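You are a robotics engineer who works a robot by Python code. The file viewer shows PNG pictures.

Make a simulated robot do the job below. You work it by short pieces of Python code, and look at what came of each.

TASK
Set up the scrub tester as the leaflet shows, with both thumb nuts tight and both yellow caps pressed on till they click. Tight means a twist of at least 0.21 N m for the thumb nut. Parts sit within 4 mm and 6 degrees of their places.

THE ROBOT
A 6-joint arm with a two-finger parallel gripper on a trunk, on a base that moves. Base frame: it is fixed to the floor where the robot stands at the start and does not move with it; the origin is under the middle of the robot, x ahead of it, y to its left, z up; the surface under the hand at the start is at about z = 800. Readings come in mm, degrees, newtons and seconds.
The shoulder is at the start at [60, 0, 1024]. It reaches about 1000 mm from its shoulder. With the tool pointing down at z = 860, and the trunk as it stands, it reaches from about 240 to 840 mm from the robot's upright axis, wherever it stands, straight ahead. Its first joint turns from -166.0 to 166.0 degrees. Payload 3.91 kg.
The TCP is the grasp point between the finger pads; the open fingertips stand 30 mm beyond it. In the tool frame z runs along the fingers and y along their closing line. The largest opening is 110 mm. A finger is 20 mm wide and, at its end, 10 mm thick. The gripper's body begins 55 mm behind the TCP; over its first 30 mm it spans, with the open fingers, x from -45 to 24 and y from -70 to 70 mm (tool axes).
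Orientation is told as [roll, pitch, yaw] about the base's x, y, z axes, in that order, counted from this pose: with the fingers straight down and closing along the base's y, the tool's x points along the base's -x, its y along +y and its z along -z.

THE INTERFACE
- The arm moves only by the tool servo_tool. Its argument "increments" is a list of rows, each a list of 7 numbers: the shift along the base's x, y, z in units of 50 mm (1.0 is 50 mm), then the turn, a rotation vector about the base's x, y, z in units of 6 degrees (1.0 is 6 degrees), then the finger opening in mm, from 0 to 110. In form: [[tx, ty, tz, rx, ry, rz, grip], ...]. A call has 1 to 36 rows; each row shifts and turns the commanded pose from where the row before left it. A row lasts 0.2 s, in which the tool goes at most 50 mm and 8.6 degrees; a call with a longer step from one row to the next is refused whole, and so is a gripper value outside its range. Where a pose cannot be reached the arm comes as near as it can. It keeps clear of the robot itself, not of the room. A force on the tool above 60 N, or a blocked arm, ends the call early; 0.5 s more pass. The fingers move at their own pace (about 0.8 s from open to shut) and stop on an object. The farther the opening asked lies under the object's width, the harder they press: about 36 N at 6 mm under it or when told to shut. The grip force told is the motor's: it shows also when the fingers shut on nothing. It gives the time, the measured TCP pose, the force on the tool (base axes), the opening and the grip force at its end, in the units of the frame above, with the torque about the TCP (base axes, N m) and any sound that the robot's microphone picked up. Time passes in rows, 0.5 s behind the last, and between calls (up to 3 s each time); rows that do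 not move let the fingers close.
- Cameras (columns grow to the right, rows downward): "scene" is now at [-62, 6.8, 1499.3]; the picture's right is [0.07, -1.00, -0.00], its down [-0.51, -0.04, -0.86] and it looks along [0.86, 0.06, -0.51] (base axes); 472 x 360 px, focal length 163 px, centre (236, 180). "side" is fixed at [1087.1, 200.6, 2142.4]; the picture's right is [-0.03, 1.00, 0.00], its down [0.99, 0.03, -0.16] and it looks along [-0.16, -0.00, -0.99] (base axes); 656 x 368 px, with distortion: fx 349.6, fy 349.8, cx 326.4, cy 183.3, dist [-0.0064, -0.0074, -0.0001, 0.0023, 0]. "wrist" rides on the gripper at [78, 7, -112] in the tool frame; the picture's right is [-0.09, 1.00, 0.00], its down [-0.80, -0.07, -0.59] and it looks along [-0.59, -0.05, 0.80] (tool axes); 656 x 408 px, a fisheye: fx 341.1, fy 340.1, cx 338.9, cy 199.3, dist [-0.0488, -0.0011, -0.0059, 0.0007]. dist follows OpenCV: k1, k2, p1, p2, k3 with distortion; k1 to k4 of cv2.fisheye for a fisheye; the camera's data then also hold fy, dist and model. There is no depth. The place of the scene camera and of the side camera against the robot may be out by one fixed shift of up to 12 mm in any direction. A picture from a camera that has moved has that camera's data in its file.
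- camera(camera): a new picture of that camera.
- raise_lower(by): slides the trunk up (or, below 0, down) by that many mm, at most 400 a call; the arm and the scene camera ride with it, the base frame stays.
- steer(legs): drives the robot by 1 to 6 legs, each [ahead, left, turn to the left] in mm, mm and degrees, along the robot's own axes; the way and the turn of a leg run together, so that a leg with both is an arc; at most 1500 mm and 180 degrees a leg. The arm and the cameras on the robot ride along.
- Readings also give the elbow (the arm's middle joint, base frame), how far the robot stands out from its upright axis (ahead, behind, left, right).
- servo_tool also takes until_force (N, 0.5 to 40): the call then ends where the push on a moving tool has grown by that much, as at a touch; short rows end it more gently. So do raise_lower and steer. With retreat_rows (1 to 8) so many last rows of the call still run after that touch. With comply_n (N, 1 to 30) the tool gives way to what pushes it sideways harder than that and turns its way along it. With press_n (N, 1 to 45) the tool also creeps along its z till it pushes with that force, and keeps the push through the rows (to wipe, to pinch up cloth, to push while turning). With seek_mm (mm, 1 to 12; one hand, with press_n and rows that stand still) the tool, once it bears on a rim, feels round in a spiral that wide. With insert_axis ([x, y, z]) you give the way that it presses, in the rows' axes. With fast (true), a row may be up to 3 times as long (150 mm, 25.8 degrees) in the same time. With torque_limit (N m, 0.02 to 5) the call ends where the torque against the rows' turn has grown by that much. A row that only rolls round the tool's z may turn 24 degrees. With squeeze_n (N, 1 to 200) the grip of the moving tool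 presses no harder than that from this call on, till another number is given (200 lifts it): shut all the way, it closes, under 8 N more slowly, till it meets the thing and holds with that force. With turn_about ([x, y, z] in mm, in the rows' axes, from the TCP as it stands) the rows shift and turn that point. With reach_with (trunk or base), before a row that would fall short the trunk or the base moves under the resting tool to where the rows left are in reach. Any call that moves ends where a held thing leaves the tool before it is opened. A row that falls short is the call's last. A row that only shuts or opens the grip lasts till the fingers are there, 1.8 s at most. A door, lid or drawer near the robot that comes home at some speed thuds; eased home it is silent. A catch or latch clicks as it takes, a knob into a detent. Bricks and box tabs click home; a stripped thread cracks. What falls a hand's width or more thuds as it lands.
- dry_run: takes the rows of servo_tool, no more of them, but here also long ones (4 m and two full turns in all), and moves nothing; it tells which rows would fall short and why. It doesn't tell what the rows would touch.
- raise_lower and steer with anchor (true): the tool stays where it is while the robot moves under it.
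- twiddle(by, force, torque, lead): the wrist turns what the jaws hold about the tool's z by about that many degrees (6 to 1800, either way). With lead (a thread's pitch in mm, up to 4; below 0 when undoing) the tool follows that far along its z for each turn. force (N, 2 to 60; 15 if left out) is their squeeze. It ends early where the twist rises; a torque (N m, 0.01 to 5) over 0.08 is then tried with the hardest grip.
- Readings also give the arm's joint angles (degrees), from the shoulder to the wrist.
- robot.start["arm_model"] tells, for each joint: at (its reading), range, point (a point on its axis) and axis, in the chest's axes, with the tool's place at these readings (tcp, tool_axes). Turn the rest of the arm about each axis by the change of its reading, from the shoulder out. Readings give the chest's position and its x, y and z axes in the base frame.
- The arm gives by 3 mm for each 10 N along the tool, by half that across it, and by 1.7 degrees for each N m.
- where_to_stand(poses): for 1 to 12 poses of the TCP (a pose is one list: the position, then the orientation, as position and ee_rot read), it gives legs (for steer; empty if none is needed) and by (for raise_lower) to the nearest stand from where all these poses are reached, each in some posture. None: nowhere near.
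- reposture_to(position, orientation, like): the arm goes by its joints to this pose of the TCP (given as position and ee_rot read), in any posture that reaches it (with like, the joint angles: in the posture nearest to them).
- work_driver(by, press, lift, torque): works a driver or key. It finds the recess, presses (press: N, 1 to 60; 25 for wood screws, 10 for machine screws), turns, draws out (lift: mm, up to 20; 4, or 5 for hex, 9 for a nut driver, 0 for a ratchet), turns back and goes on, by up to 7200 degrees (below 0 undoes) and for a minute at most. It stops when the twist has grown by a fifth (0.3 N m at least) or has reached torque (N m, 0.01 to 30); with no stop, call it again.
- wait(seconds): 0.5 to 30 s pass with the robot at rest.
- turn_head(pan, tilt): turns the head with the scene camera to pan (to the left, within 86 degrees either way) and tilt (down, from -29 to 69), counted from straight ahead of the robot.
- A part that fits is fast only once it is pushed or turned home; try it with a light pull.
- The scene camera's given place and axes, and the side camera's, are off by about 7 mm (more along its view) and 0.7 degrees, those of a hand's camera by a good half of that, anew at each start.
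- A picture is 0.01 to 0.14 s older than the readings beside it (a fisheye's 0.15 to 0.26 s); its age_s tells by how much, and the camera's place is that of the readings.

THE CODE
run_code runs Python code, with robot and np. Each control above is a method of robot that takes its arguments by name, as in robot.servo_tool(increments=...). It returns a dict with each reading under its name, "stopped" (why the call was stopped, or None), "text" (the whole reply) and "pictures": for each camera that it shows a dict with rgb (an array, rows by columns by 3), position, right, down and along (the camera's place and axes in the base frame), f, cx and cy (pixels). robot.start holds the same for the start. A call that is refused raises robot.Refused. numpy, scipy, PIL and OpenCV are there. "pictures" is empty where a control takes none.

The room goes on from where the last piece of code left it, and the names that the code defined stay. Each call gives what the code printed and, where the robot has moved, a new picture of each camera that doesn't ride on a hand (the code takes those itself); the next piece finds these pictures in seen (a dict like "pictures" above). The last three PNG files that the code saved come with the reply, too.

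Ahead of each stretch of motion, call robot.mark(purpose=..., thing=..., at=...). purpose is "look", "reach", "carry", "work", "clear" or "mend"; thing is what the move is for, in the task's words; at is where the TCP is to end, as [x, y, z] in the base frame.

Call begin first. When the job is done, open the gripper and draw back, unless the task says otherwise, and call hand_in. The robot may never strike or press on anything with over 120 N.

Request:
begin()

```text
The code runs in /workdir/runs/start0.
time_s: 0.0
position: [453.5, -217.9, 1125.1]
ee_rot: [0.0, 0.0, 0.0]
contact_force: [0.5, 0.0, 0.3]
ft_torque: [0.0, -0.01, -0.01]
finger_gap: 109.8
finger_force: 0.0
joint angles: [20.6, 19.8, 0.0, 80.8, 0.0, 79.4, -20.7]
elbow: [151.3, -34.7, 1444.9]
trunk travel left (down, up): [-439.0, 101.0]
robot x, y, heading: [2.4, 0.4, -0.0]
stands out: [521.0, 280.0, 280.0, 288.0]
chest position: [0.2, -0.5, 1024.2]
chest axes: [[1.0, 0.0, -0.0007], [0.0, 1.0, 0.0005], [0.0007, -0.0005, 1.0]]
head pan, tilt: [4.1, 30.9]
at 0 s; pictures: scene, side
```

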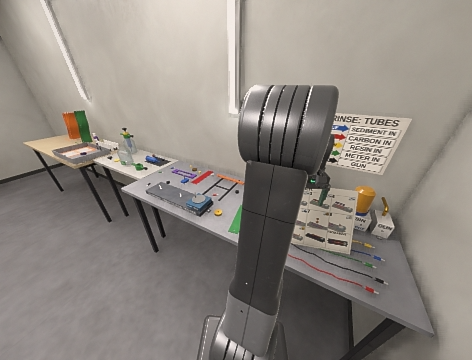

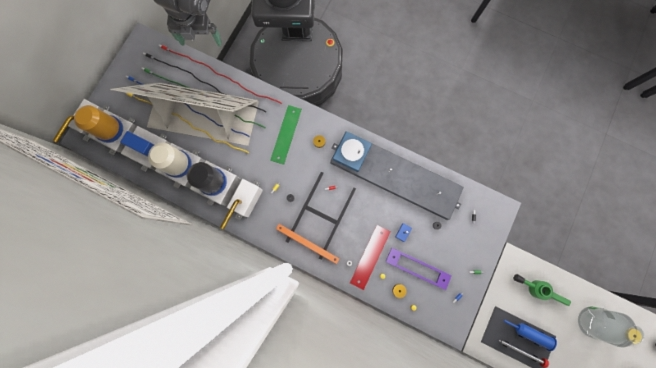

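```python
from PIL import Image
import cv2, json
print(robot.start.keys())
print(robot.start['arm_model'])
def save(p,name,scale=1,crop=None):
    im=Image.fromarray(p['rgb'] if isinstance(p,dict) else p)
    if crop: im=im.crop(crop)
    if scale!=1: im=im.resize((int(im.width*scale),int(im.height*scale)),Image.LANCZOS)
    im.save(name)
for k,p in robot.start['pictures'].items():
    print(k,{a:b for a,b in p.items() if a!='rgb'})
r=robot.camera(camera='wrist')
print(r['text'])
w=r['pictures']['wrist']
print({a:b for a,b in w.items() if a!='rgb'})
save(w,'w.png',2)
save(robot.start['pictures']['side'],'side.png',4,(240,80,540,340))
save(robot.start['pictures']['scene'],'scene.png',4,(120,100,440,320))
```

```text
dict_keys(['stopped', 'text', 'time_s', 'position', 'ee_rot', 'contact_force', 'ft_torque', 'finger_gap', 'finger_force', 'joint angles', 'elbow', 'trunk travel left (down, up)', 'robot x, y, heading', 'stands out', 'chest position', 'chest axes', 'head pan, tilt', 'pictures', 'arm_model'])
{'at': [20.65, 19.79, 0.0, 80.84, 0.0, 79.38, -20.65], 'range': [[-164.0, 164.0], [-84.0, 118.0], [0.0, 0.0], [2.0, 152.0], [-164.0, 164.0], [-115.0, 115.0], [-172.0, 172.0]], 'point': [[59.4, 0.4, -179.8], [59.3, 0.5, 0.2], [100.1, -14.8, 121.6], [151.2, -34.0, 421.8], [248.6, -70.7, 351.5], [450.8, -216.5, 306.5], [450.9, -216.5, 236.5]], 'axis': [[0.0007, -0.0005, -1.0], [0.3526, 0.9358, -0.0003], [0.0, 0.0, 0.0], [0.3526, 0.9358, -0.0003], [0.9198, -0.3467, -0.1836], [0.3526, 0.9358, -0.0003], [0.0006, -0.0006, -1.0]], 'slides': [False, False, False, False, False, False, False], 'tcp': [450.9, -216.6, 101.5], 'tool_axes': [[-1.0, -0.0001, -0.0006], [-0.0001, 1.0, -0.0006], [0.0006, -0.0006, -1.0]]}
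scene {'position': array([ -62. ,    6.8, 1499.3]), 'right': array([ 7.120e-02, -9.975e-01, -6.000e-04]), 'down': array([-0.5129, -0.0361, -0.8577]), 'along': array([ 0.8555,  0.0614, -0.5142]), 'f': 162.9, 'cx': 236.0, 'cy': 180.0, 'age_s': 0.034}
wrist {'position': array([ 374.6, -211. , 1236.8]), 'right': array([8.990e-02, 9.959e-01, 5.000e-04]), 'down': array([ 0.8009, -0.0727,  0.5944]), 'along': array([ 0.592 , -0.053 , -0.8042]), 'f': 341.1, 'cx': 338.9, 'cy': 199.3, 'fy': 340.1, 'dist': array([-0.0488, -0.0011, -0.0059,  0.0007]), 'model': 'fisheye', 'age_s': 0.213}
side {'position': array([1087.1,  200.6, 2142.4]), 'right': array([-0.0256,  0.9997,  0.    ]), 'down': array([ 0.9861,  0.0252, -0.1643]), 'along': array([-0.1643, -0.0042, -0.9864]), 'f': 349.6, 'cx': 326.4, 'cy': 183.3, 'fy': 349.8, 'dist': array([-0.0064, -0.0074, -0.0001,  0.0023,  0.    ]), 'model': 'radial', 'age_s': 0.056}
taken
{'position': array([ 374.6, -211. , 1236.8]), 'right': array([8.990e-02, 9.959e-01, 5.000e-04]), 'down': array([ 0.8009, -0.0727,  0.5944]), 'along': array([ 0.592 , -0.053 , -0.8042]), 'f': 341.1, 'cx': 338.9, 'cy': 199.3, 'fy': 340.1, 'dist': array([-0.0488, -0.0011, -0.0059,  0.0007]), 'model': 'fisheye', 'age_s': 0.213}
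at 0 s; pictures: w.png, side.png, scene.png
```

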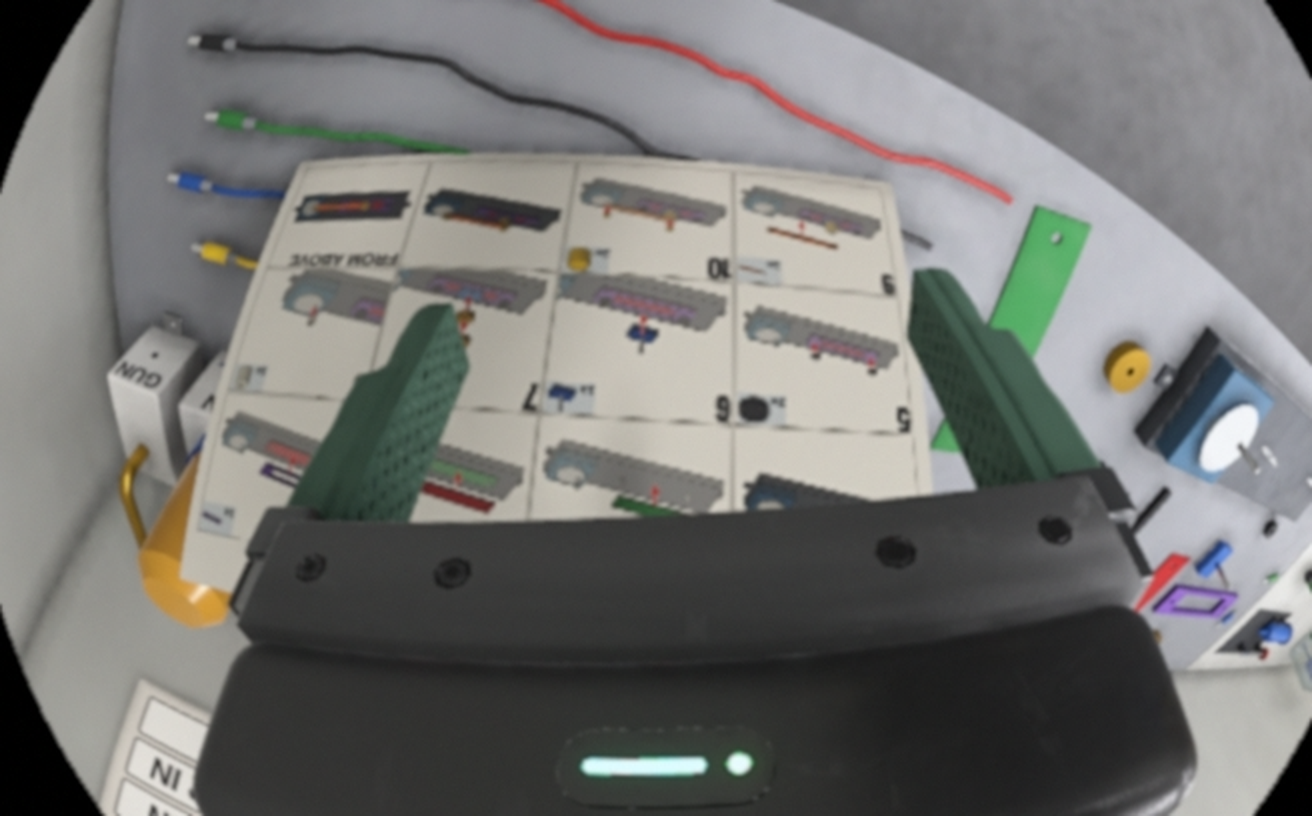

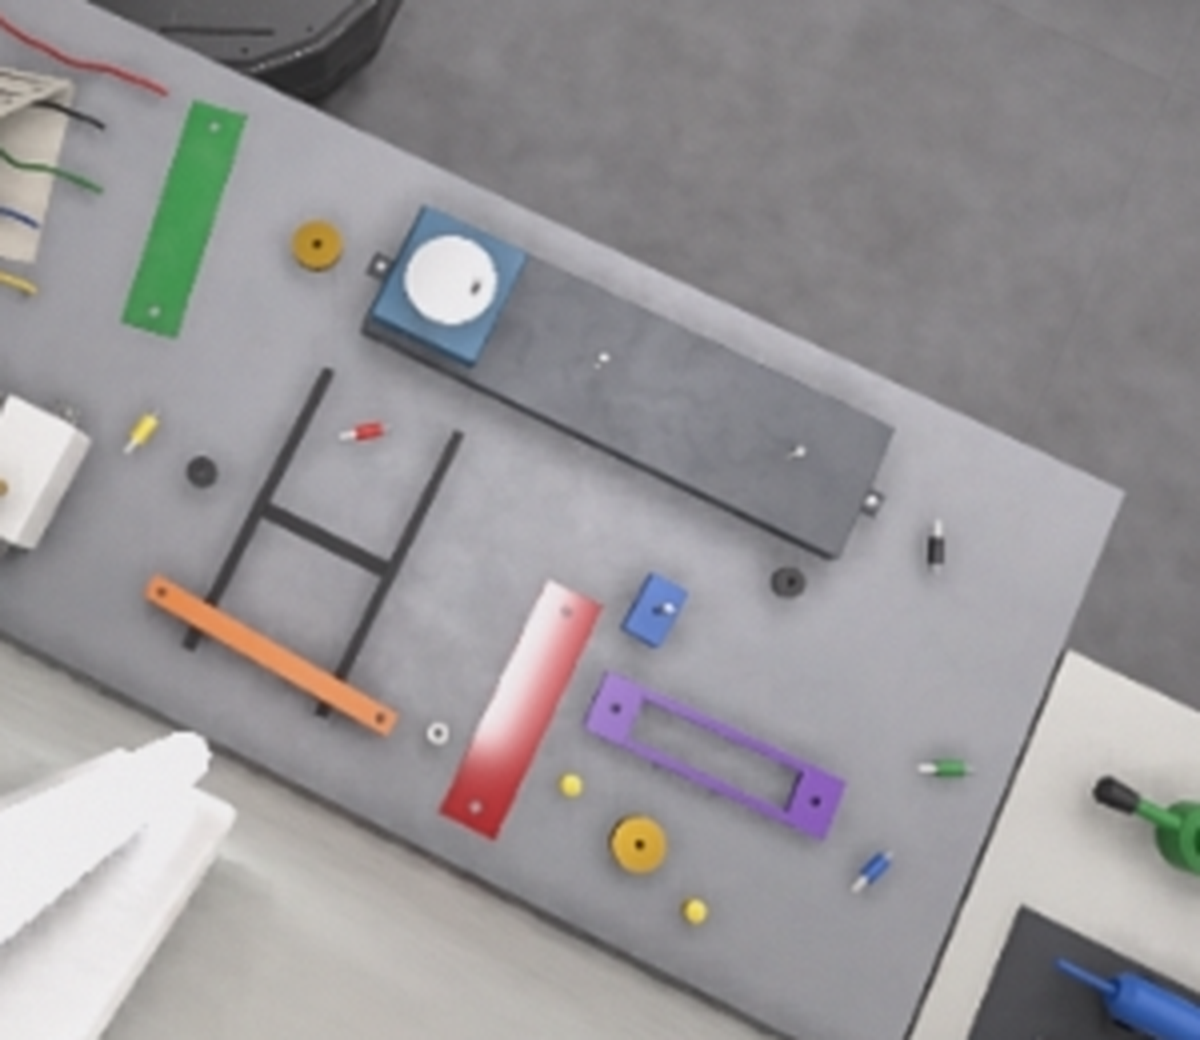

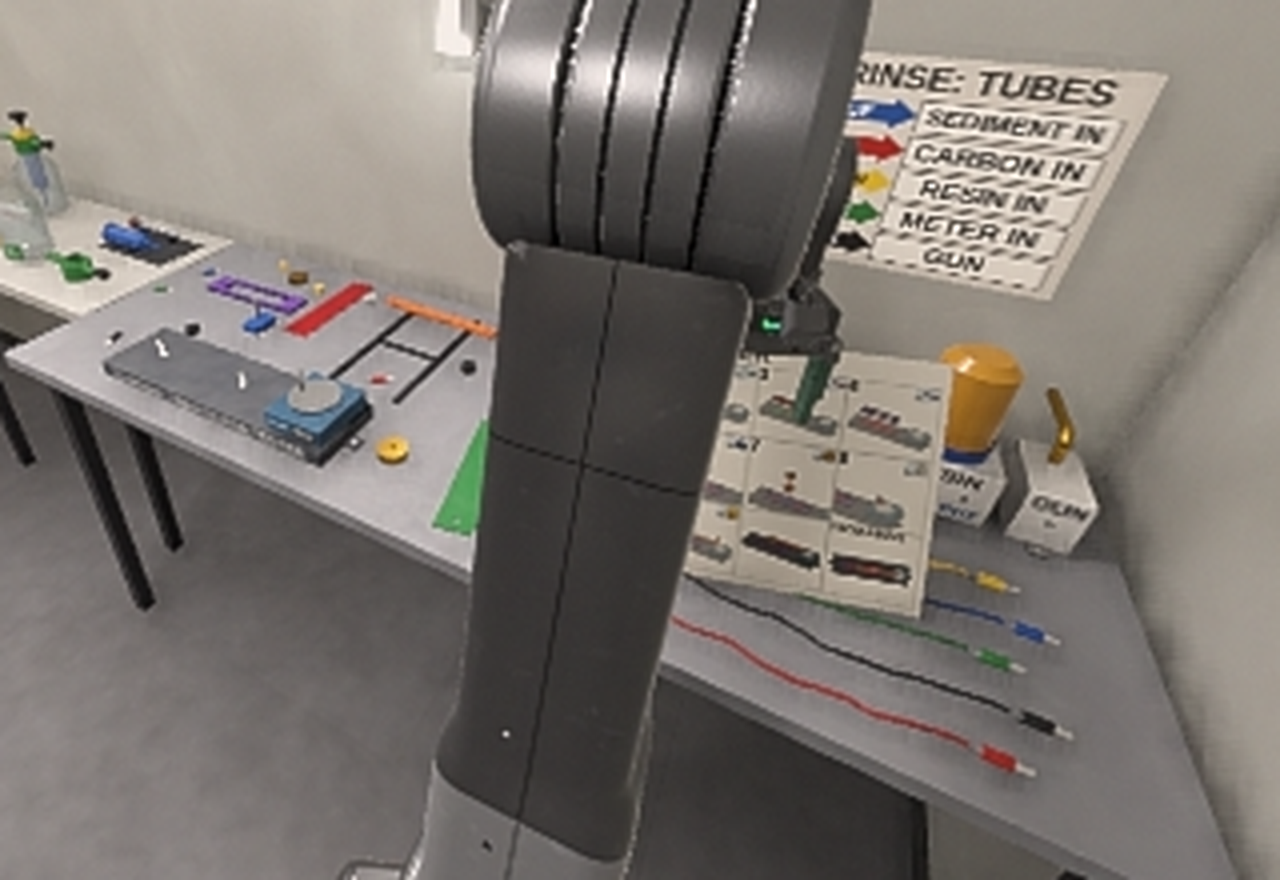

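```python
from scipy.spatial.transform import Rotation as Rot
def camR(p):
    R=np.array([p['right'],p['down'],p['along']],float).T
    u,s,vt=np.linalg.svd(R); return u@vt
def Kmat(p): return np.array([[p['f'],0,p['cx']],[0,p.get('fy',p['f']),p['cy']],[0,0,1]],float)
def proj(p,X):
    X=np.asarray(X,float); sh=X.shape[:-1]; X=X.reshape(-1,3)
    c=(X-p['position'])@camR(p)
    m=p.get('model')
    if m=='fisheye':
        r=np.hypot(c[:,0],c[:,1]); th=np.arctan2(r,c[:,2]); k=p['dist']
        td=th*(1+k[0]*th**2+k[1]*th**4+k[2]*th**6+k[3]*th**8)
        x=c[:,0]/np.maximum(r,1e-9)*td; y=c[:,1]/np.maximum(r,1e-9)*td
    else:
        x=c[:,0]/c[:,2]; y=c[:,1]/c[:,2]
        if m=='radial':
            k1,k2,p1,p2,k3=p['dist']; r2=x*x+y*y; g=1+k1*r2+k2*r2**2+k3*r2**3
            x,y=x*g+2*p1*x*y+p2*(r2+2*x*x), y*g+p1*(r2+2*y*y)+2*p2*x*y
    return np.stack([x*p['f']+p['cx'],y*p.get('fy',p['f'])+p['cy']],-1).reshape(*sh,2)
def ray(p,uv):
    uv=np.asarray(uv,float); sh=uv.shape[:-1]; q=uv.reshape(-1,1,2); m=p.get('model')
    if m=='fisheye': n=cv2.fisheye.undistortPoints(q,Kmat(p),np.array(p['dist'],float))
    elif m=='radial': n=cv2.undistortPoints(q,Kmat(p),np.array(p['dist'],float))
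    else: n=cv2.undistortPoints(q,Kmat(p),None)
    n=n.reshape(-1,2); d=np.c_[n,np.ones(len(n))]@camR(p).T
    d/=np.linalg.norm(d,axis=1,keepdims=True); return d.reshape(*sh,3)
def onz(p,uv,z):
    d=ray(p,uv); t=(z-p['position'][2])/d[...,2]; return p['position']+d*t[...,None]
def tri(obs):
    A=np.zeros((3,3));b=np.zeros(3)
    for p,uv in obs:
        d=ray(p,uv);M=np.eye(3)-np.outer(d,d);A+=M;b+=M@p['position']
    X=np.linalg.solve(A,b)
    return X,[np.round(proj(p,X)-uv,1) for p,uv in obs]
def rect(p,o,ex,ey,W,H,s):
    u,v=np.meshgrid(np.arange(int(W*s))/s,np.arange(int(H*s))/s)
    X=np.array(o,float)+u[...,None]*np.array(ex,float)+v[...,None]*np.array(ey,float)
    q=proj(p,X).astype(np.float32)
    return cv2.remap(p['rgb'],q[...,0],q[...,1],cv2.INTER_CUBIC)
np.set_printoptions(precision=1,suppress=True,linewidth=160)
S0=robot.start['pictures']['side'];C0=robot.start['pictures']['scene'];W0=w
# leaflet corners
print('bottom right',tri([(W0,(150,81)),(C0,(120+920/4,100+618/4))]))
print('top right',tri([(W0,(90,289)),(C0,(120+952/4,100+365/4)),(S0,(111,89))]))
print('bottom left',tri([(W0,(445,92)),(S0,(258,100))]))
for n,uv in dict(tc=(1124,491),tc2=(320,103),tb=(790,1038),tb2=(0,632),stud1=(598,365),stud2=(793,456),gh1=(214,127),gh2=(154,312),rh1=(566,611),rh2=(475,807),w1=(317,244),w2=(639,845),n1=(202,471),n2=(788,582),ph1=(616,708),ph2=(816,801),blue=(655,610),sp=(438,733),c1=(571,785),c2=(695,911),o1=(161,592),o2=(380,718),disc=(451,280)).items():
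    print(n,onz(S0,(240+(uv[0]+.5)/4-.5,80+(uv[1]+.5)/4-.5),800))
save(W0['rgb'][::-1,::-1].copy(),'w.png',4,(180,130,580,340))
```

```text
bottom right (array([ 455.4, -496.9,  799.7]), [array([-0.1,  0. ]), array([-0.,  0.])])
top right (array([ 609.6, -524.4, 1059. ]), [array([-0.1,  0.1]), array([ 0.5, -0.1]), array([0.8, 0.3])])
bottom left (array([527. , -85.1, 806.6]), [array([-3.8,  2.4]), array([ 1.3, -0.9])])
tc [919. 945. 800.]
tc2 [545.  159.2 800. ]
tb [1425.9  610.2  800. ]
tb2 [1081.2 -129.8  800. ]
stud1 [808.  438.9 800. ]
stud2 [893. 627. 800.]
gh1 [573.1  53.  800. ]
gh2 [765.8   1.8 800. ]
rh1 [1047.2  407.6  800. ]
rh2 [1230.  323.  800.]
w1 [692.5 160.5 800. ]
w2 [1260.2  475.   800. ]
n1 [922.3  56.  800. ]
n2 [1014.4  619.   800. ]
ph1 [1136.4  454.5  800. ]
ph2 [1216.5  639.7  800. ]
blue [1044.1  492.1  800. ]
sp [1163.7  287.7  800. ]
c1 [1207.8  412.2  800. ]
c2 [1317.5  525.8  800. ]
o1 [1039.4   21.7  800. ]
o2 [1151.4  233.   800. ]
disc [726.  294.1 800. ]
at 0 s; pictures: w.png
```

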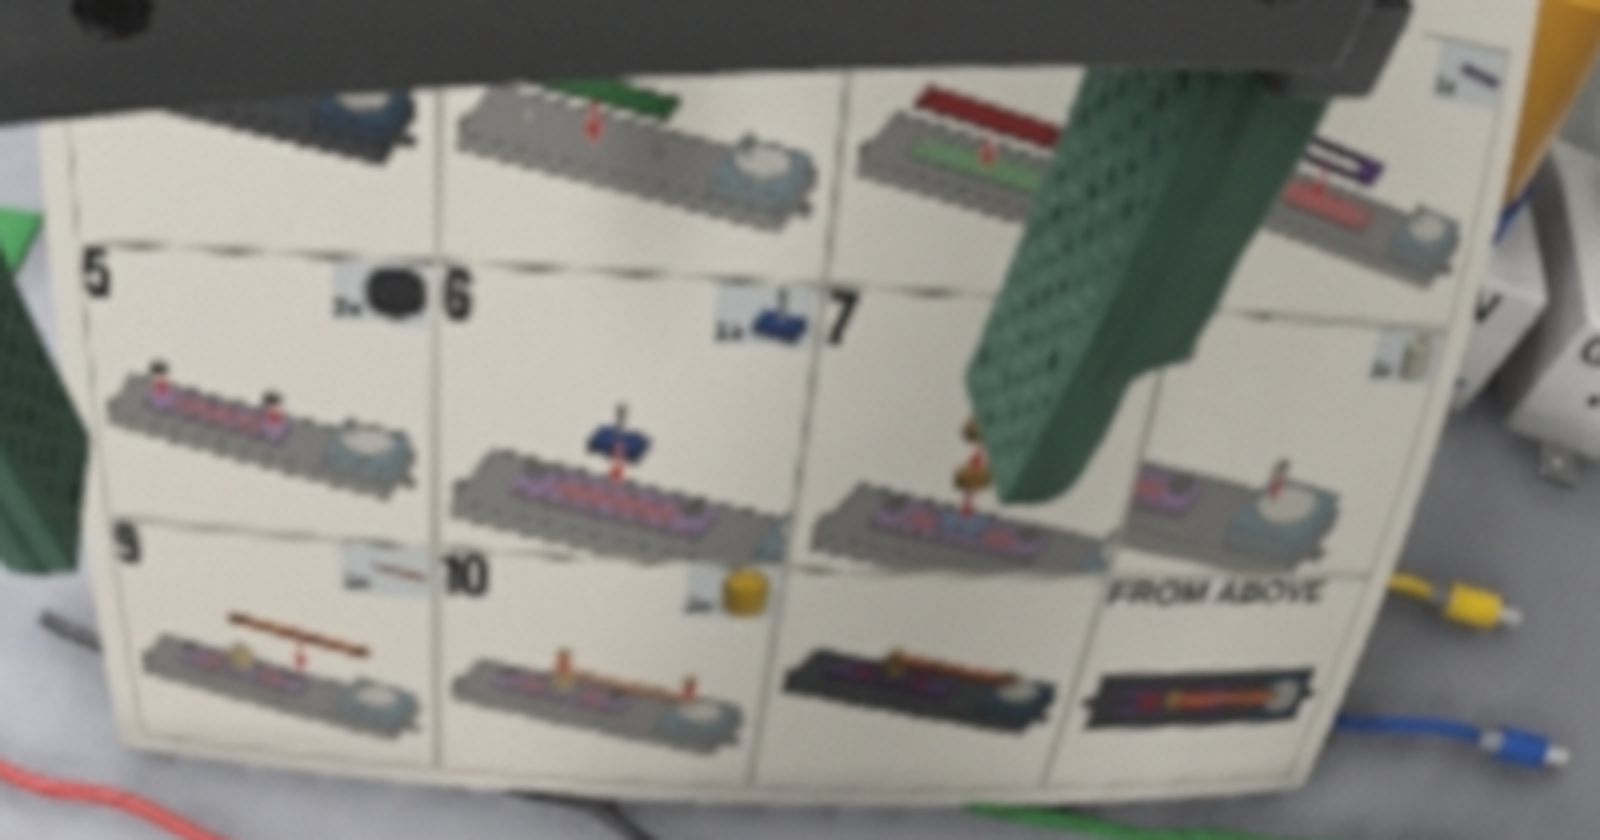

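```python
R0=np.diag([-1.,1,-1])
def Rof(e): return Rot.from_euler('xyz',e,degrees=True)
st=dict(robot.start)
LOG=[]
def upd(r,show=True):
    global st
    st=r; LOG.append({k:v for k,v in r.items() if k!='pictures'})
    if show: print('t',r['time_s'],'pos',r['position'],'rot',r['ee_rot'],'F',r['contact_force'],'T',list(np.round(r['ft_torque'],3)),'gap',r['finger_gap'],'ff',r['finger_force'],'stop',r['stopped'])
    return r
def path_rows(wps,start=None,vmax=40.,wmax=7.5,g0=None,blend=True,nmin=2):
    # wps: list of (pos, euler, grip); smooth, corner-rounded path
    p0,e0=(st['position'],st['ee_rot']) if start is None else start
    P=[np.array(p0,float)];E=[np.array(e0,float)];G=[GRIP if g0 is None else g0]
    for p,e,g in wps: P.append(np.array(p,float));E.append(np.array(e,float));G.append(g)
    d=[max(np.linalg.norm(P[i+1]-P[i])/vmax,np.linalg.norm(E[i+1]-E[i])/wmax,1e-3) for i in range(len(P)-1)]
    s=np.r_[0,np.cumsum(d)];L=s[-1]
    n=max(nmin,int(np.ceil(L+(1.5 if L>1 else 0.5))))
    wv=np.array([min(1,(i+.8)/2.5,(n-i-.2)/2.5) for i in range(n)])
    while L*wv.max()/wv.sum()>1.05:
        n+=1; wv=np.array([min(1,(i+.8)/2.5,(n-i-.2)/2.5) for i in range(n)])
    t=np.r_[0,np.cumsum(wv)]/wv.sum()*L
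    A=np.c_[P,E,G]
    f=lambda tt:np.array([np.interp(tt,s,A[:,k]) for k in range(7)]).T
    h=np.minimum(np.minimum(t,L-t),0.5 if blend else 0)
    Q=(f(t-h)+2*f(t)+f(t+h))/4
    rows=[]
    for i in range(n):
        rv=(Rof(Q[i+1,3:6])*Rof(Q[i,3:6]).inv()).as_rotvec(degrees=True)
        rows.append([float(x) for x in [*((Q[i+1,:3]-Q[i,:3])/50),*(rv/6),np.clip(Q[i+1,6],0,110)]])
    return rows
GRIP=110.
def go(wps,vmax=40.,wmax=7.5,nmin=2,hold=0,**kw):
    global GRIP
    rows=path_rows(wps,vmax=vmax,wmax=wmax,nmin=nmin)
    rows+=[[0,0,0,0,0,0,rows[-1][6]]]*hold
    r=robot.servo_tool(increments=rows,**kw); GRIP=rows[-1][6]
    return upd(r)
PICS={}
def snap(name,cam='wrist'):
    p=robot.camera(camera=cam)['pictures'][cam]
    p['tcp']=np.array(st['position'],float);p['rot']=np.array(st['ee_rot'],float);p['gap']=st['finger_gap']
    PICS[name]=p; return p
e1=np.array([0.171,0.985,0])
tgt=np.array([530,-298,1067])-85*e1
robot.mark(purpose='look',thing='leaflet',at=tgt.tolist())
r=go([(tgt,[0,-28,-8],110)])
print(tgt,r['text'])
p=snap('leaf1')
save(p['rgb'][::-1,::-1].copy(),'w.png',2.5)
up=np.array([154.2,-27.5,259.3]);up/=np.linalg.norm(up)
save(rect(p,np.array([681,-112,1059])+up*10,-e1,-up,430,320,3.5),'leaf.png')
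```

```text
t 2.5 pos [515.2, -380.2, 1067.1] rot [0.2, -27.8, -8.1] F [-0.9, 0.1, 0.2] T [np.float64(-0.01), np.float64(0.04), np.float64(0.0)] gap 109.8 ff 0.1 stop None
[ 515.5 -381.7 1067. ] time_s: 2.5
position: [515.2, -380.2, 1067.1]
ee_rot: [0.2, -27.8, -8.1]
contact_force: [-0.9, 0.1, 0.2]
ft_torque: [-0.01, 0.04, 0.0]
finger_gap: 109.8
finger_force: 0.1
joint angles: [38.7, 31.7, 0.0, 74.4, 18.1, 50.9, -39.4]
elbow: [202.3, -115.4, 1418.7]
joints allow a turn about the tool's z of: [210.0, -130.0]
trunk travel left (down, up): [-439.0, 101.0]
robot x, y, heading: [2.4, 0.4, -0.0]
stands out: [546.0, 280.0, 280.0, 451.0]
chest position: [1.0, -0.3, 1024.6]
chest axes: [[1.0, 0.0, -0.0008], [0.0, 1.0, 0.0011], [0.0008, -0.0011, 1.0]]
head pan, tilt: [4.1, 30.9]
at 2 s; pictures: scene, side, w.png, leaf.png
```

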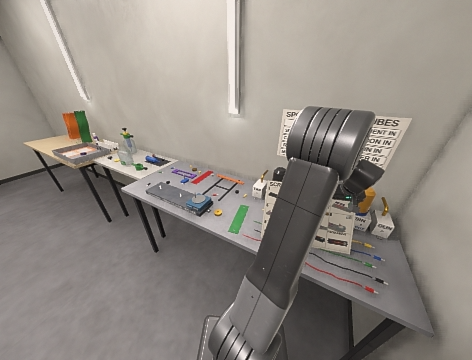

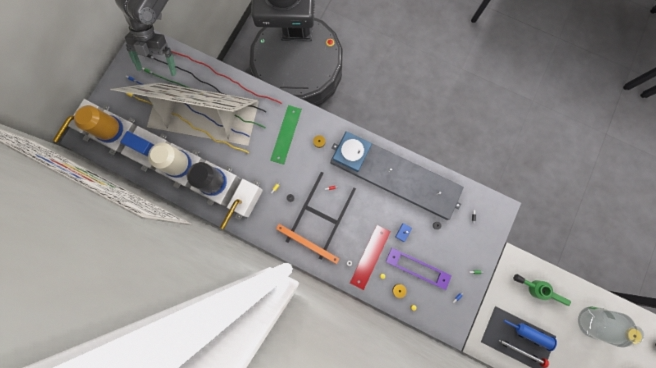

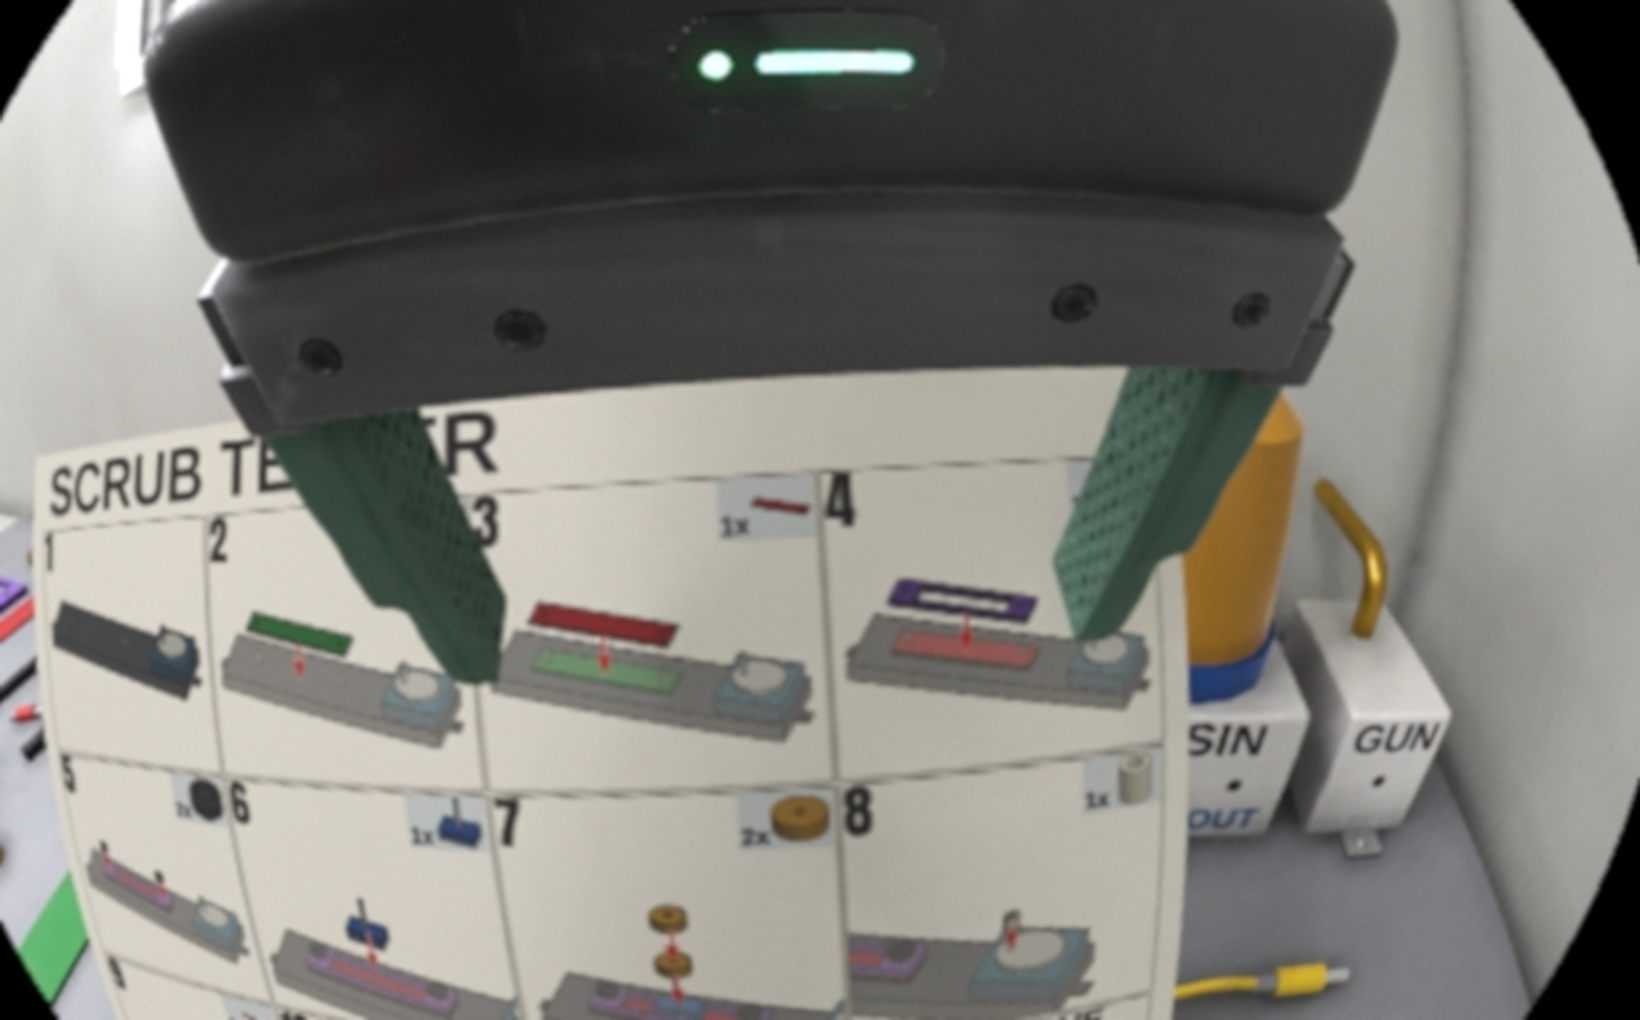

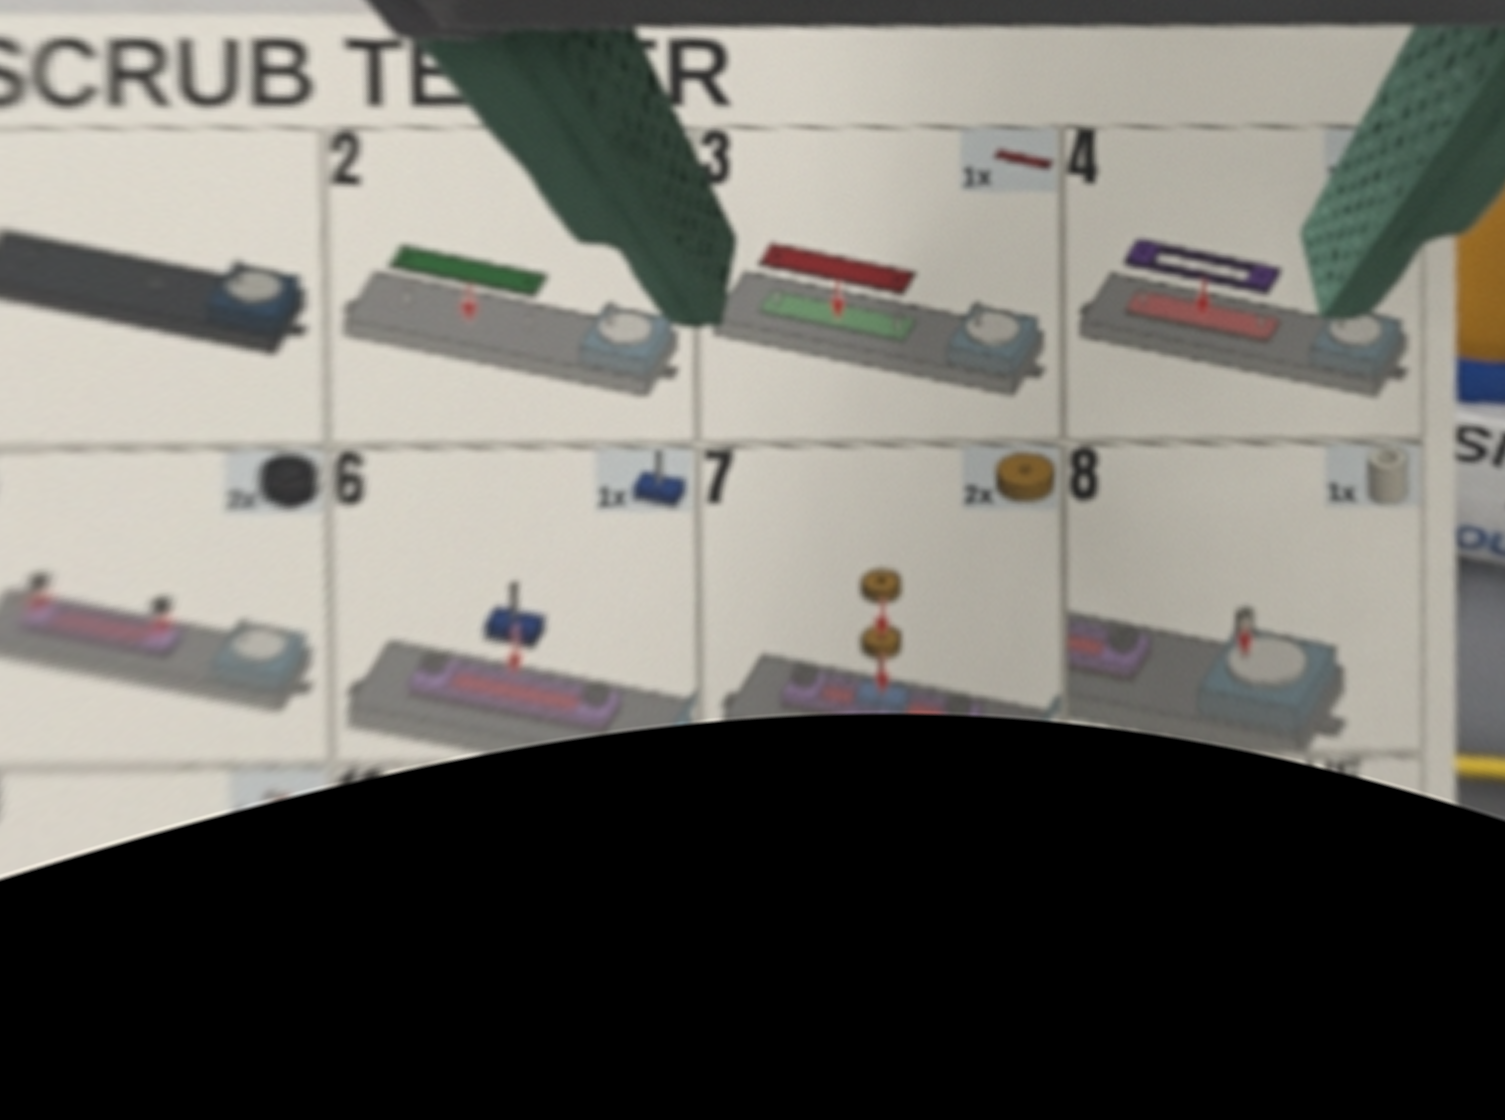

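```python
def snapavg(name,cam='wrist',n=6):
    ps=[robot.camera(camera=cam)['pictures'][cam] for i in range(n)]
    p=ps[-1]; a=np.mean([q['rgb'].astype(np.float32) for q in ps],0)
    p['rgb']=np.clip(a+.5,0,255).astype(np.uint8)
    p['tcp']=np.array(st['position'],float);p['rot']=np.array(st['ee_rot'],float);p['gap']=st['finger_gap']
    PICS[name]=p; return p
S1=snapavg('S1','side',8); C1=snapavg('C1','scene',8)
print(robot.camera(camera='side').keys())
from PIL import ImageDraw
def top(p,cx,cy,z,W,H,s,name=None,grid=50,marks=()):
    # picture: up = +x, left = +y
    im=rect(p,[cx+H/2,cy+W/2,z],[0,-1,0],[-1,0,0],W,H,s)
    I=Image.fromarray(im);d=ImageDraw.Draw(I)
    if grid:
        xs=np.arange(np.ceil((cx-H/2)/grid)*grid,cx+H/2,grid);ys=np.arange(np.ceil((cy-W/2)/grid)*grid,cy+W/2,grid)
        for x in xs:
            d.text((2,(cx+H/2-x)*s-5),'%d'%x,fill=(255,255,0))
            for y in ys:
                a,b=(cy+W/2-y)*s,(cx+H/2-x)*s
                d.line([a-3,b,a+3,b],fill=(0,255,255));d.line([a,b-3,a,b+3],fill=(0,255,255))
        for y in ys: d.text(((cy+W/2-y)*s-8,2),'%d'%y,fill=(255,255,0))
    for x,y,rr in marks:
        a,b=(cy+W/2-y)*s,(cx+H/2-x)*s; d.ellipse([a-rr*s,b-rr*s,a+rr*s,b+rr*s],outline=(255,0,255))
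    if name: I.save(name)
    return I
top(S1,750,350,800,1300,1500,0.9,'top.png',100)
save(C1,'scene.png',7,(120,140,290,270))
save(S1,'side.png',6,(200,0,400,130))
```

```text
dict_keys(['stopped', 'text', 'taken', 'pictures'])
at 2 s; pictures: top.png, scene.png, side.png
```

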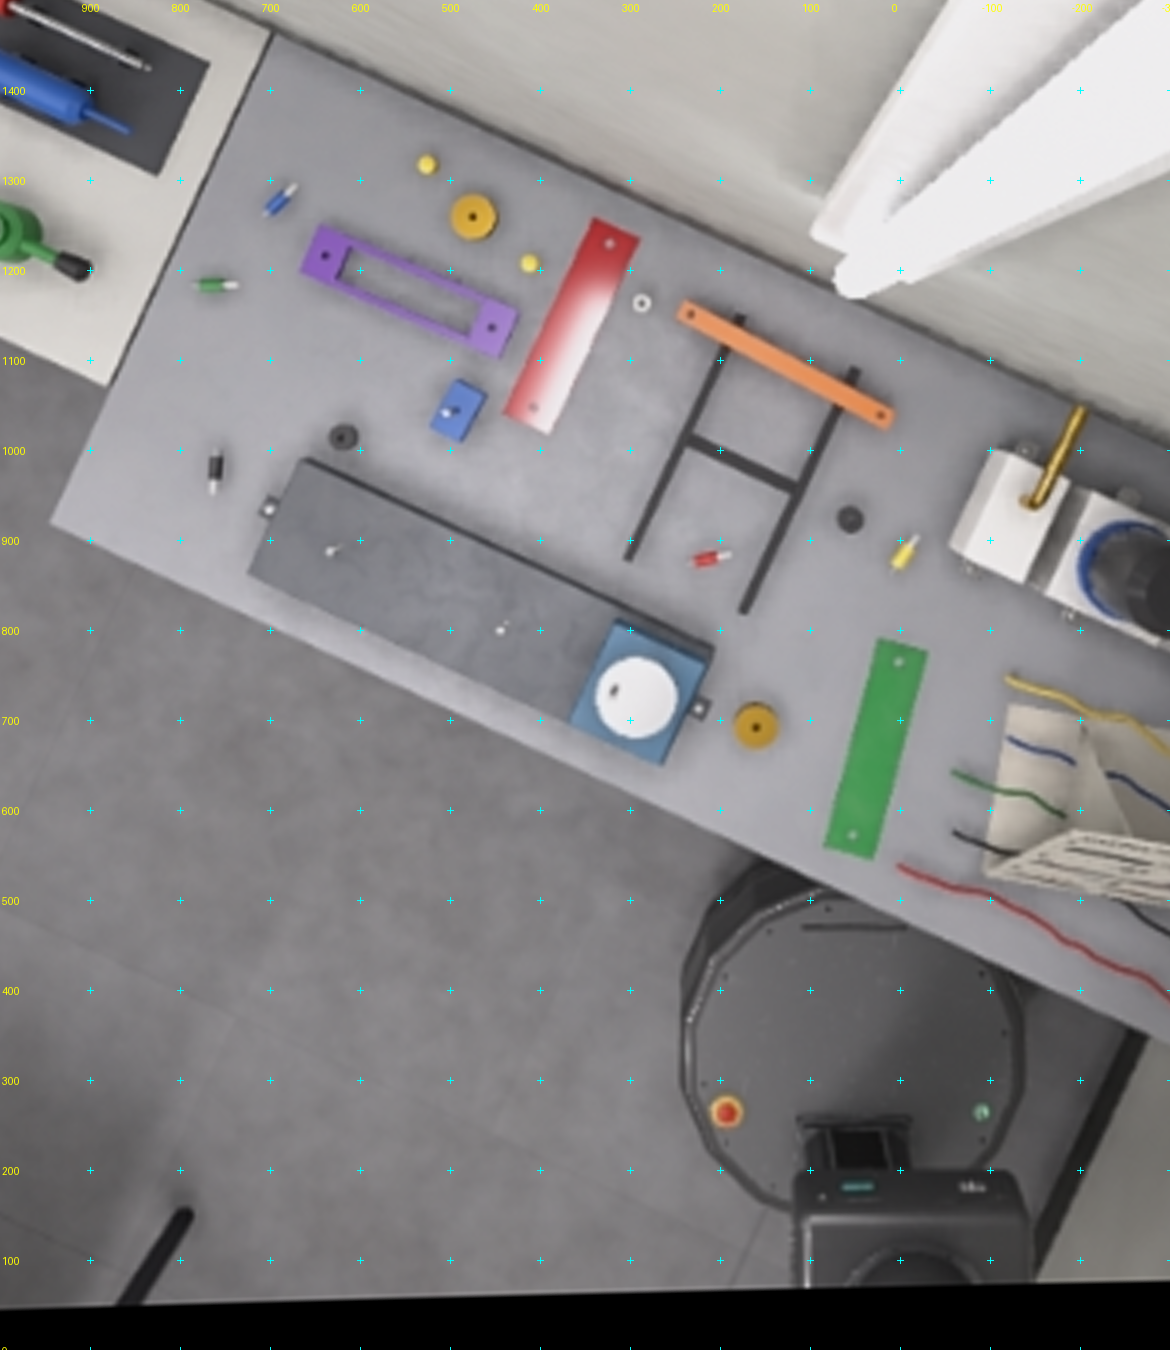

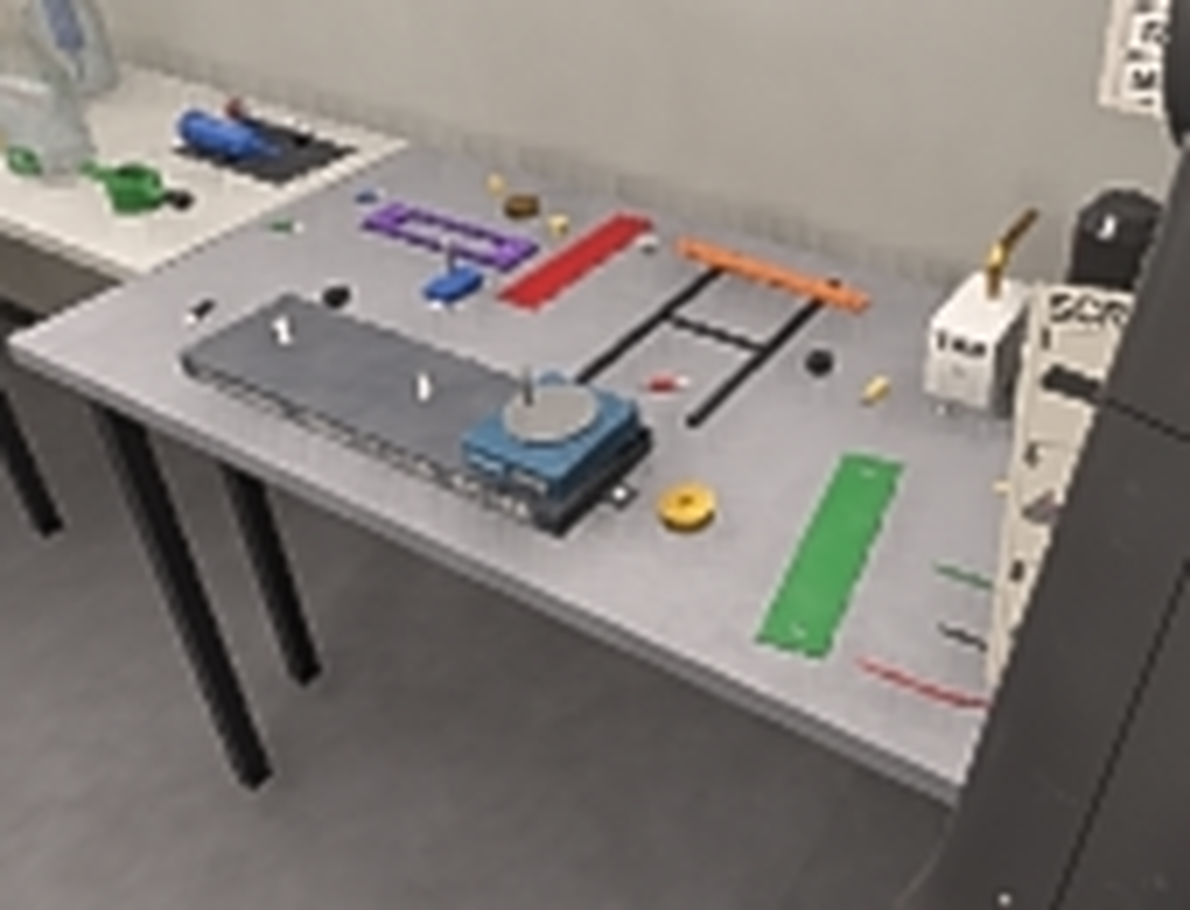

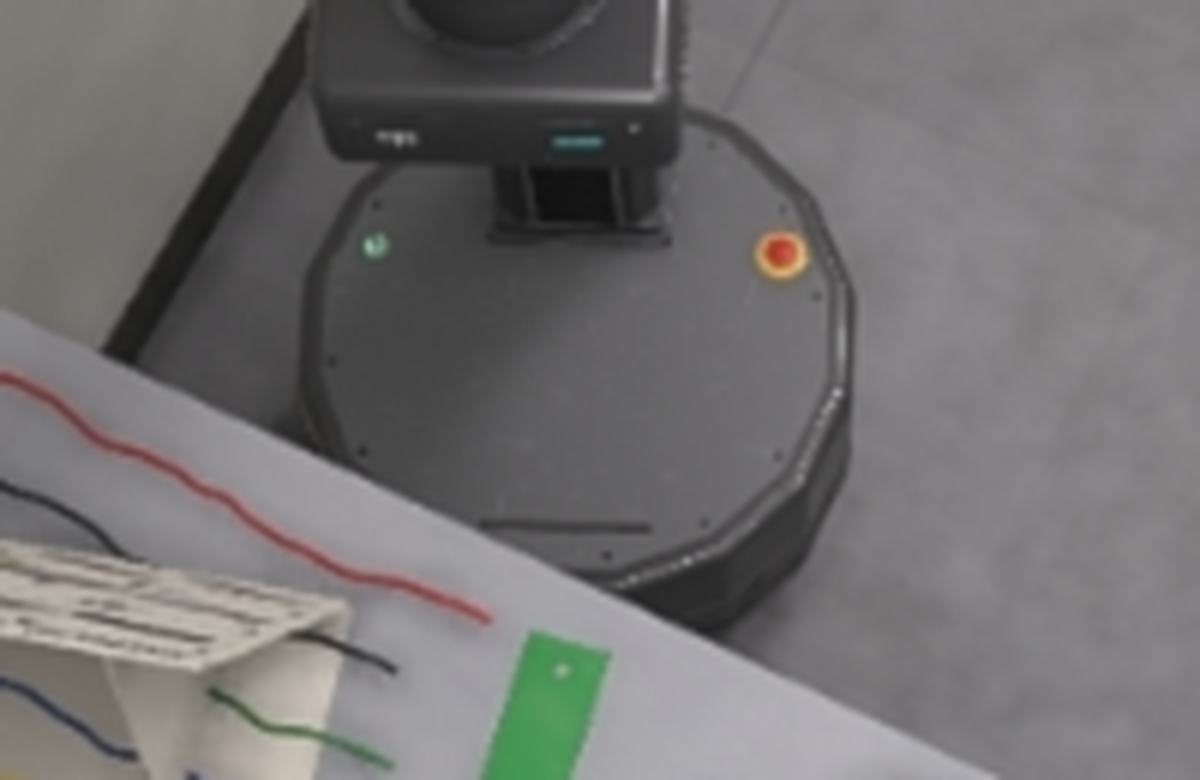

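```python
eu=np.array([0.42,0.9076,0]);ev=np.array([0.9076,-0.42,0]);O=np.array([556,159,0.])
for p,uv in [(W0,(390,1)),(W0,(520,70)),(W0,(650,181)),(C1,(120+8/7-.5,140+340/7-.5)),(C1,(120+950/7-.5,140+780/7-.5)),(S1,(240+1124/4-.4,80+491/4-.4)),(S1,(240+320/4-.4,80+103/4-.4))]:
    X=onz(p,uv,800);print(X,(X-O)@eu,(X-O)@ev)
X=onz(C1,(120+258/7,140+785/7),0);print('leg',X,(X-O)@eu,(X-O)@ev)
print('lamp',tri([(C1,(234,114)),(S1,(290,275))]))
poses=[[670,27,831,0,0,-15],[1140,365,831,0,0,-25],[1176,547,831,0,0,66],[1317,526,832,0,0,-25],[1317,526,920,0,0,-25],[922,56,831,0,0,-25],[1095,127,840,0,0,62],[810,435,860,0,0,-25],[850,530,860,0,0,65],[745,312,930,0,0,-25]]
print(robot.where_to_stand(poses=poses)['text'])
print(robot.dry_run(increments=path_rows([([280,-420,1000],[0,0,10],110)]))['text'])
```

```text
[ 396.8 -149.2  800. ] -346.5998625123141 -15.027804246397391
[488.9  40.2 800. ] -136.01027954798263 -11.009479877723267
[708.8 494.8 800. ] 368.92302081998395 -2.3328172498470137
[918.7 969.8 800. ] 888.168210704296 -11.348786863884017
[442.6 -50.3 800. ] -237.55701816017006 -14.9967670632737
[918.9 944.9 800. ] 865.667517521461 -0.700368390789537
[544.9 159.1 800. ] -4.596390676423367 -10.065288497120191
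leg [934.2 896.1   0. ] 827.8124571182158 33.694193911354105
lamp (array([1166.6,  113. , 1305.9]), [array([-0.7,  0.1]), array([-2.1,  0.2])])
legs: [[675.0, 450.0, 0.0]]
by: -200.0
every row is in reach
at 2 s; pictures: scene, side
```

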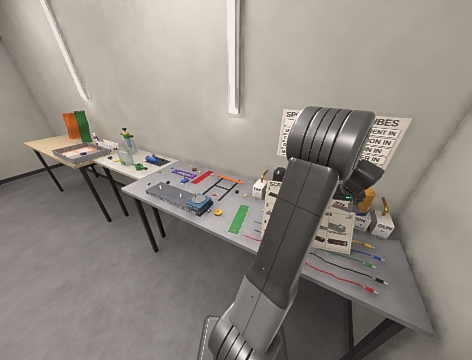

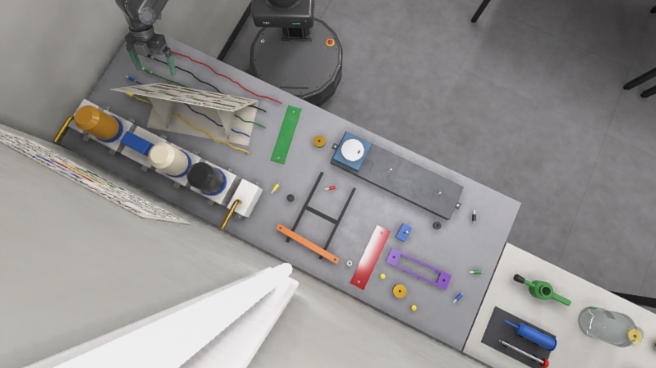

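```python
def upd(r,show=True):
    global st
    st=r; LOG.append({k:v for k,v in r.items() if k!='pictures'})
    if show:
        print('t',r['time_s'],'pos',r['position'],'rot',r['ee_rot'],'F',r['contact_force'],'T',r['ft_torque'],'gap',r['finger_gap'],'ff',r['finger_force'],'stop',r['stopped'])
        skip=('time_s','position','ee_rot','contact_force','ft_torque','finger_gap','finger_force','joint angles','elbow','joints allow','trunk travel','robot x','stands out','chest','head pan')
        for l in r['text'].split('\n'):
            if not l.startswith(skip): print('   >',l)
    return r
robot.mark(purpose='reach',thing='green strip',at=[600,115,1000])
r=go([([280,-420,1000],[0,0,10],110)])
p=snapavg('leaf2')
save(rect(p,np.array([681,-112,1059])+up*10+e1*15,-e1,-up,440,320,3.5),'leaf.png')
th=np.radians(-25.3);D=np.array([522-2,615.]);c,s=np.cos(-th/2),np.sin(-th/2)
leg=np.array([c*D[0]-s*D[1],s*D[0]+c*D[1]])/np.sinc(th/2/np.pi);print(leg)
r=upd(robot.steer(legs=[[float(leg[0]),float(leg[1]),-25.3]]));print(r['text'])
p=snapavg('g0');save(p['rgb'][::-1,::-1].copy(),'w.png',2)
```

```text
t 5.2 pos [279.1, -421.4, 1001.6] rot [0.0, -0.5, 10.1] F [0.8, -1.4, -0.3] T [0.01, 0.0, -0.01] gap 109.8 ff 0.1 stop None
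[375.7 719.8]
t 9.5 pos [582.1, 113.1, 1001.6] rot [0.0, -0.5, -15.8] F [-0.5, 0.1, -0.6] T [-0.04, 0.01, -0.03] gap 109.8 ff 0.0 stop None
time_s: 9.5
position: [582.1, 113.1, 1001.6]
ee_rot: [0.0, -0.5, -15.8]
contact_force: [-0.5, 0.1, -0.6]
ft_torque: [-0.04, 0.01, -0.03]
finger_gap: 109.8
finger_force: 0.0
joint angles: [54.8, 30.3, 0.0, 87.6, 0.4, 61.8, -65.1]
elbow: [599.3, 414.6, 1420.9]
trunk travel left (down, up): [-439.0, 101.0]
robot x, y, heading: [516.1, 613.3, -25.9]
stands out: [385.0, 280.0, 280.0, 493.0]
chest position: [515.0, 611.8, 1023.7]
chest axes: [[0.8996, -0.4366, -0.0002], [0.4366, 0.8996, 0.0014], [-0.0004, -0.0014, 1.0]]
head pan, tilt: [4.1, 30.9]
at 10 s; pictures: scene, side, leaf.png, w.png
```

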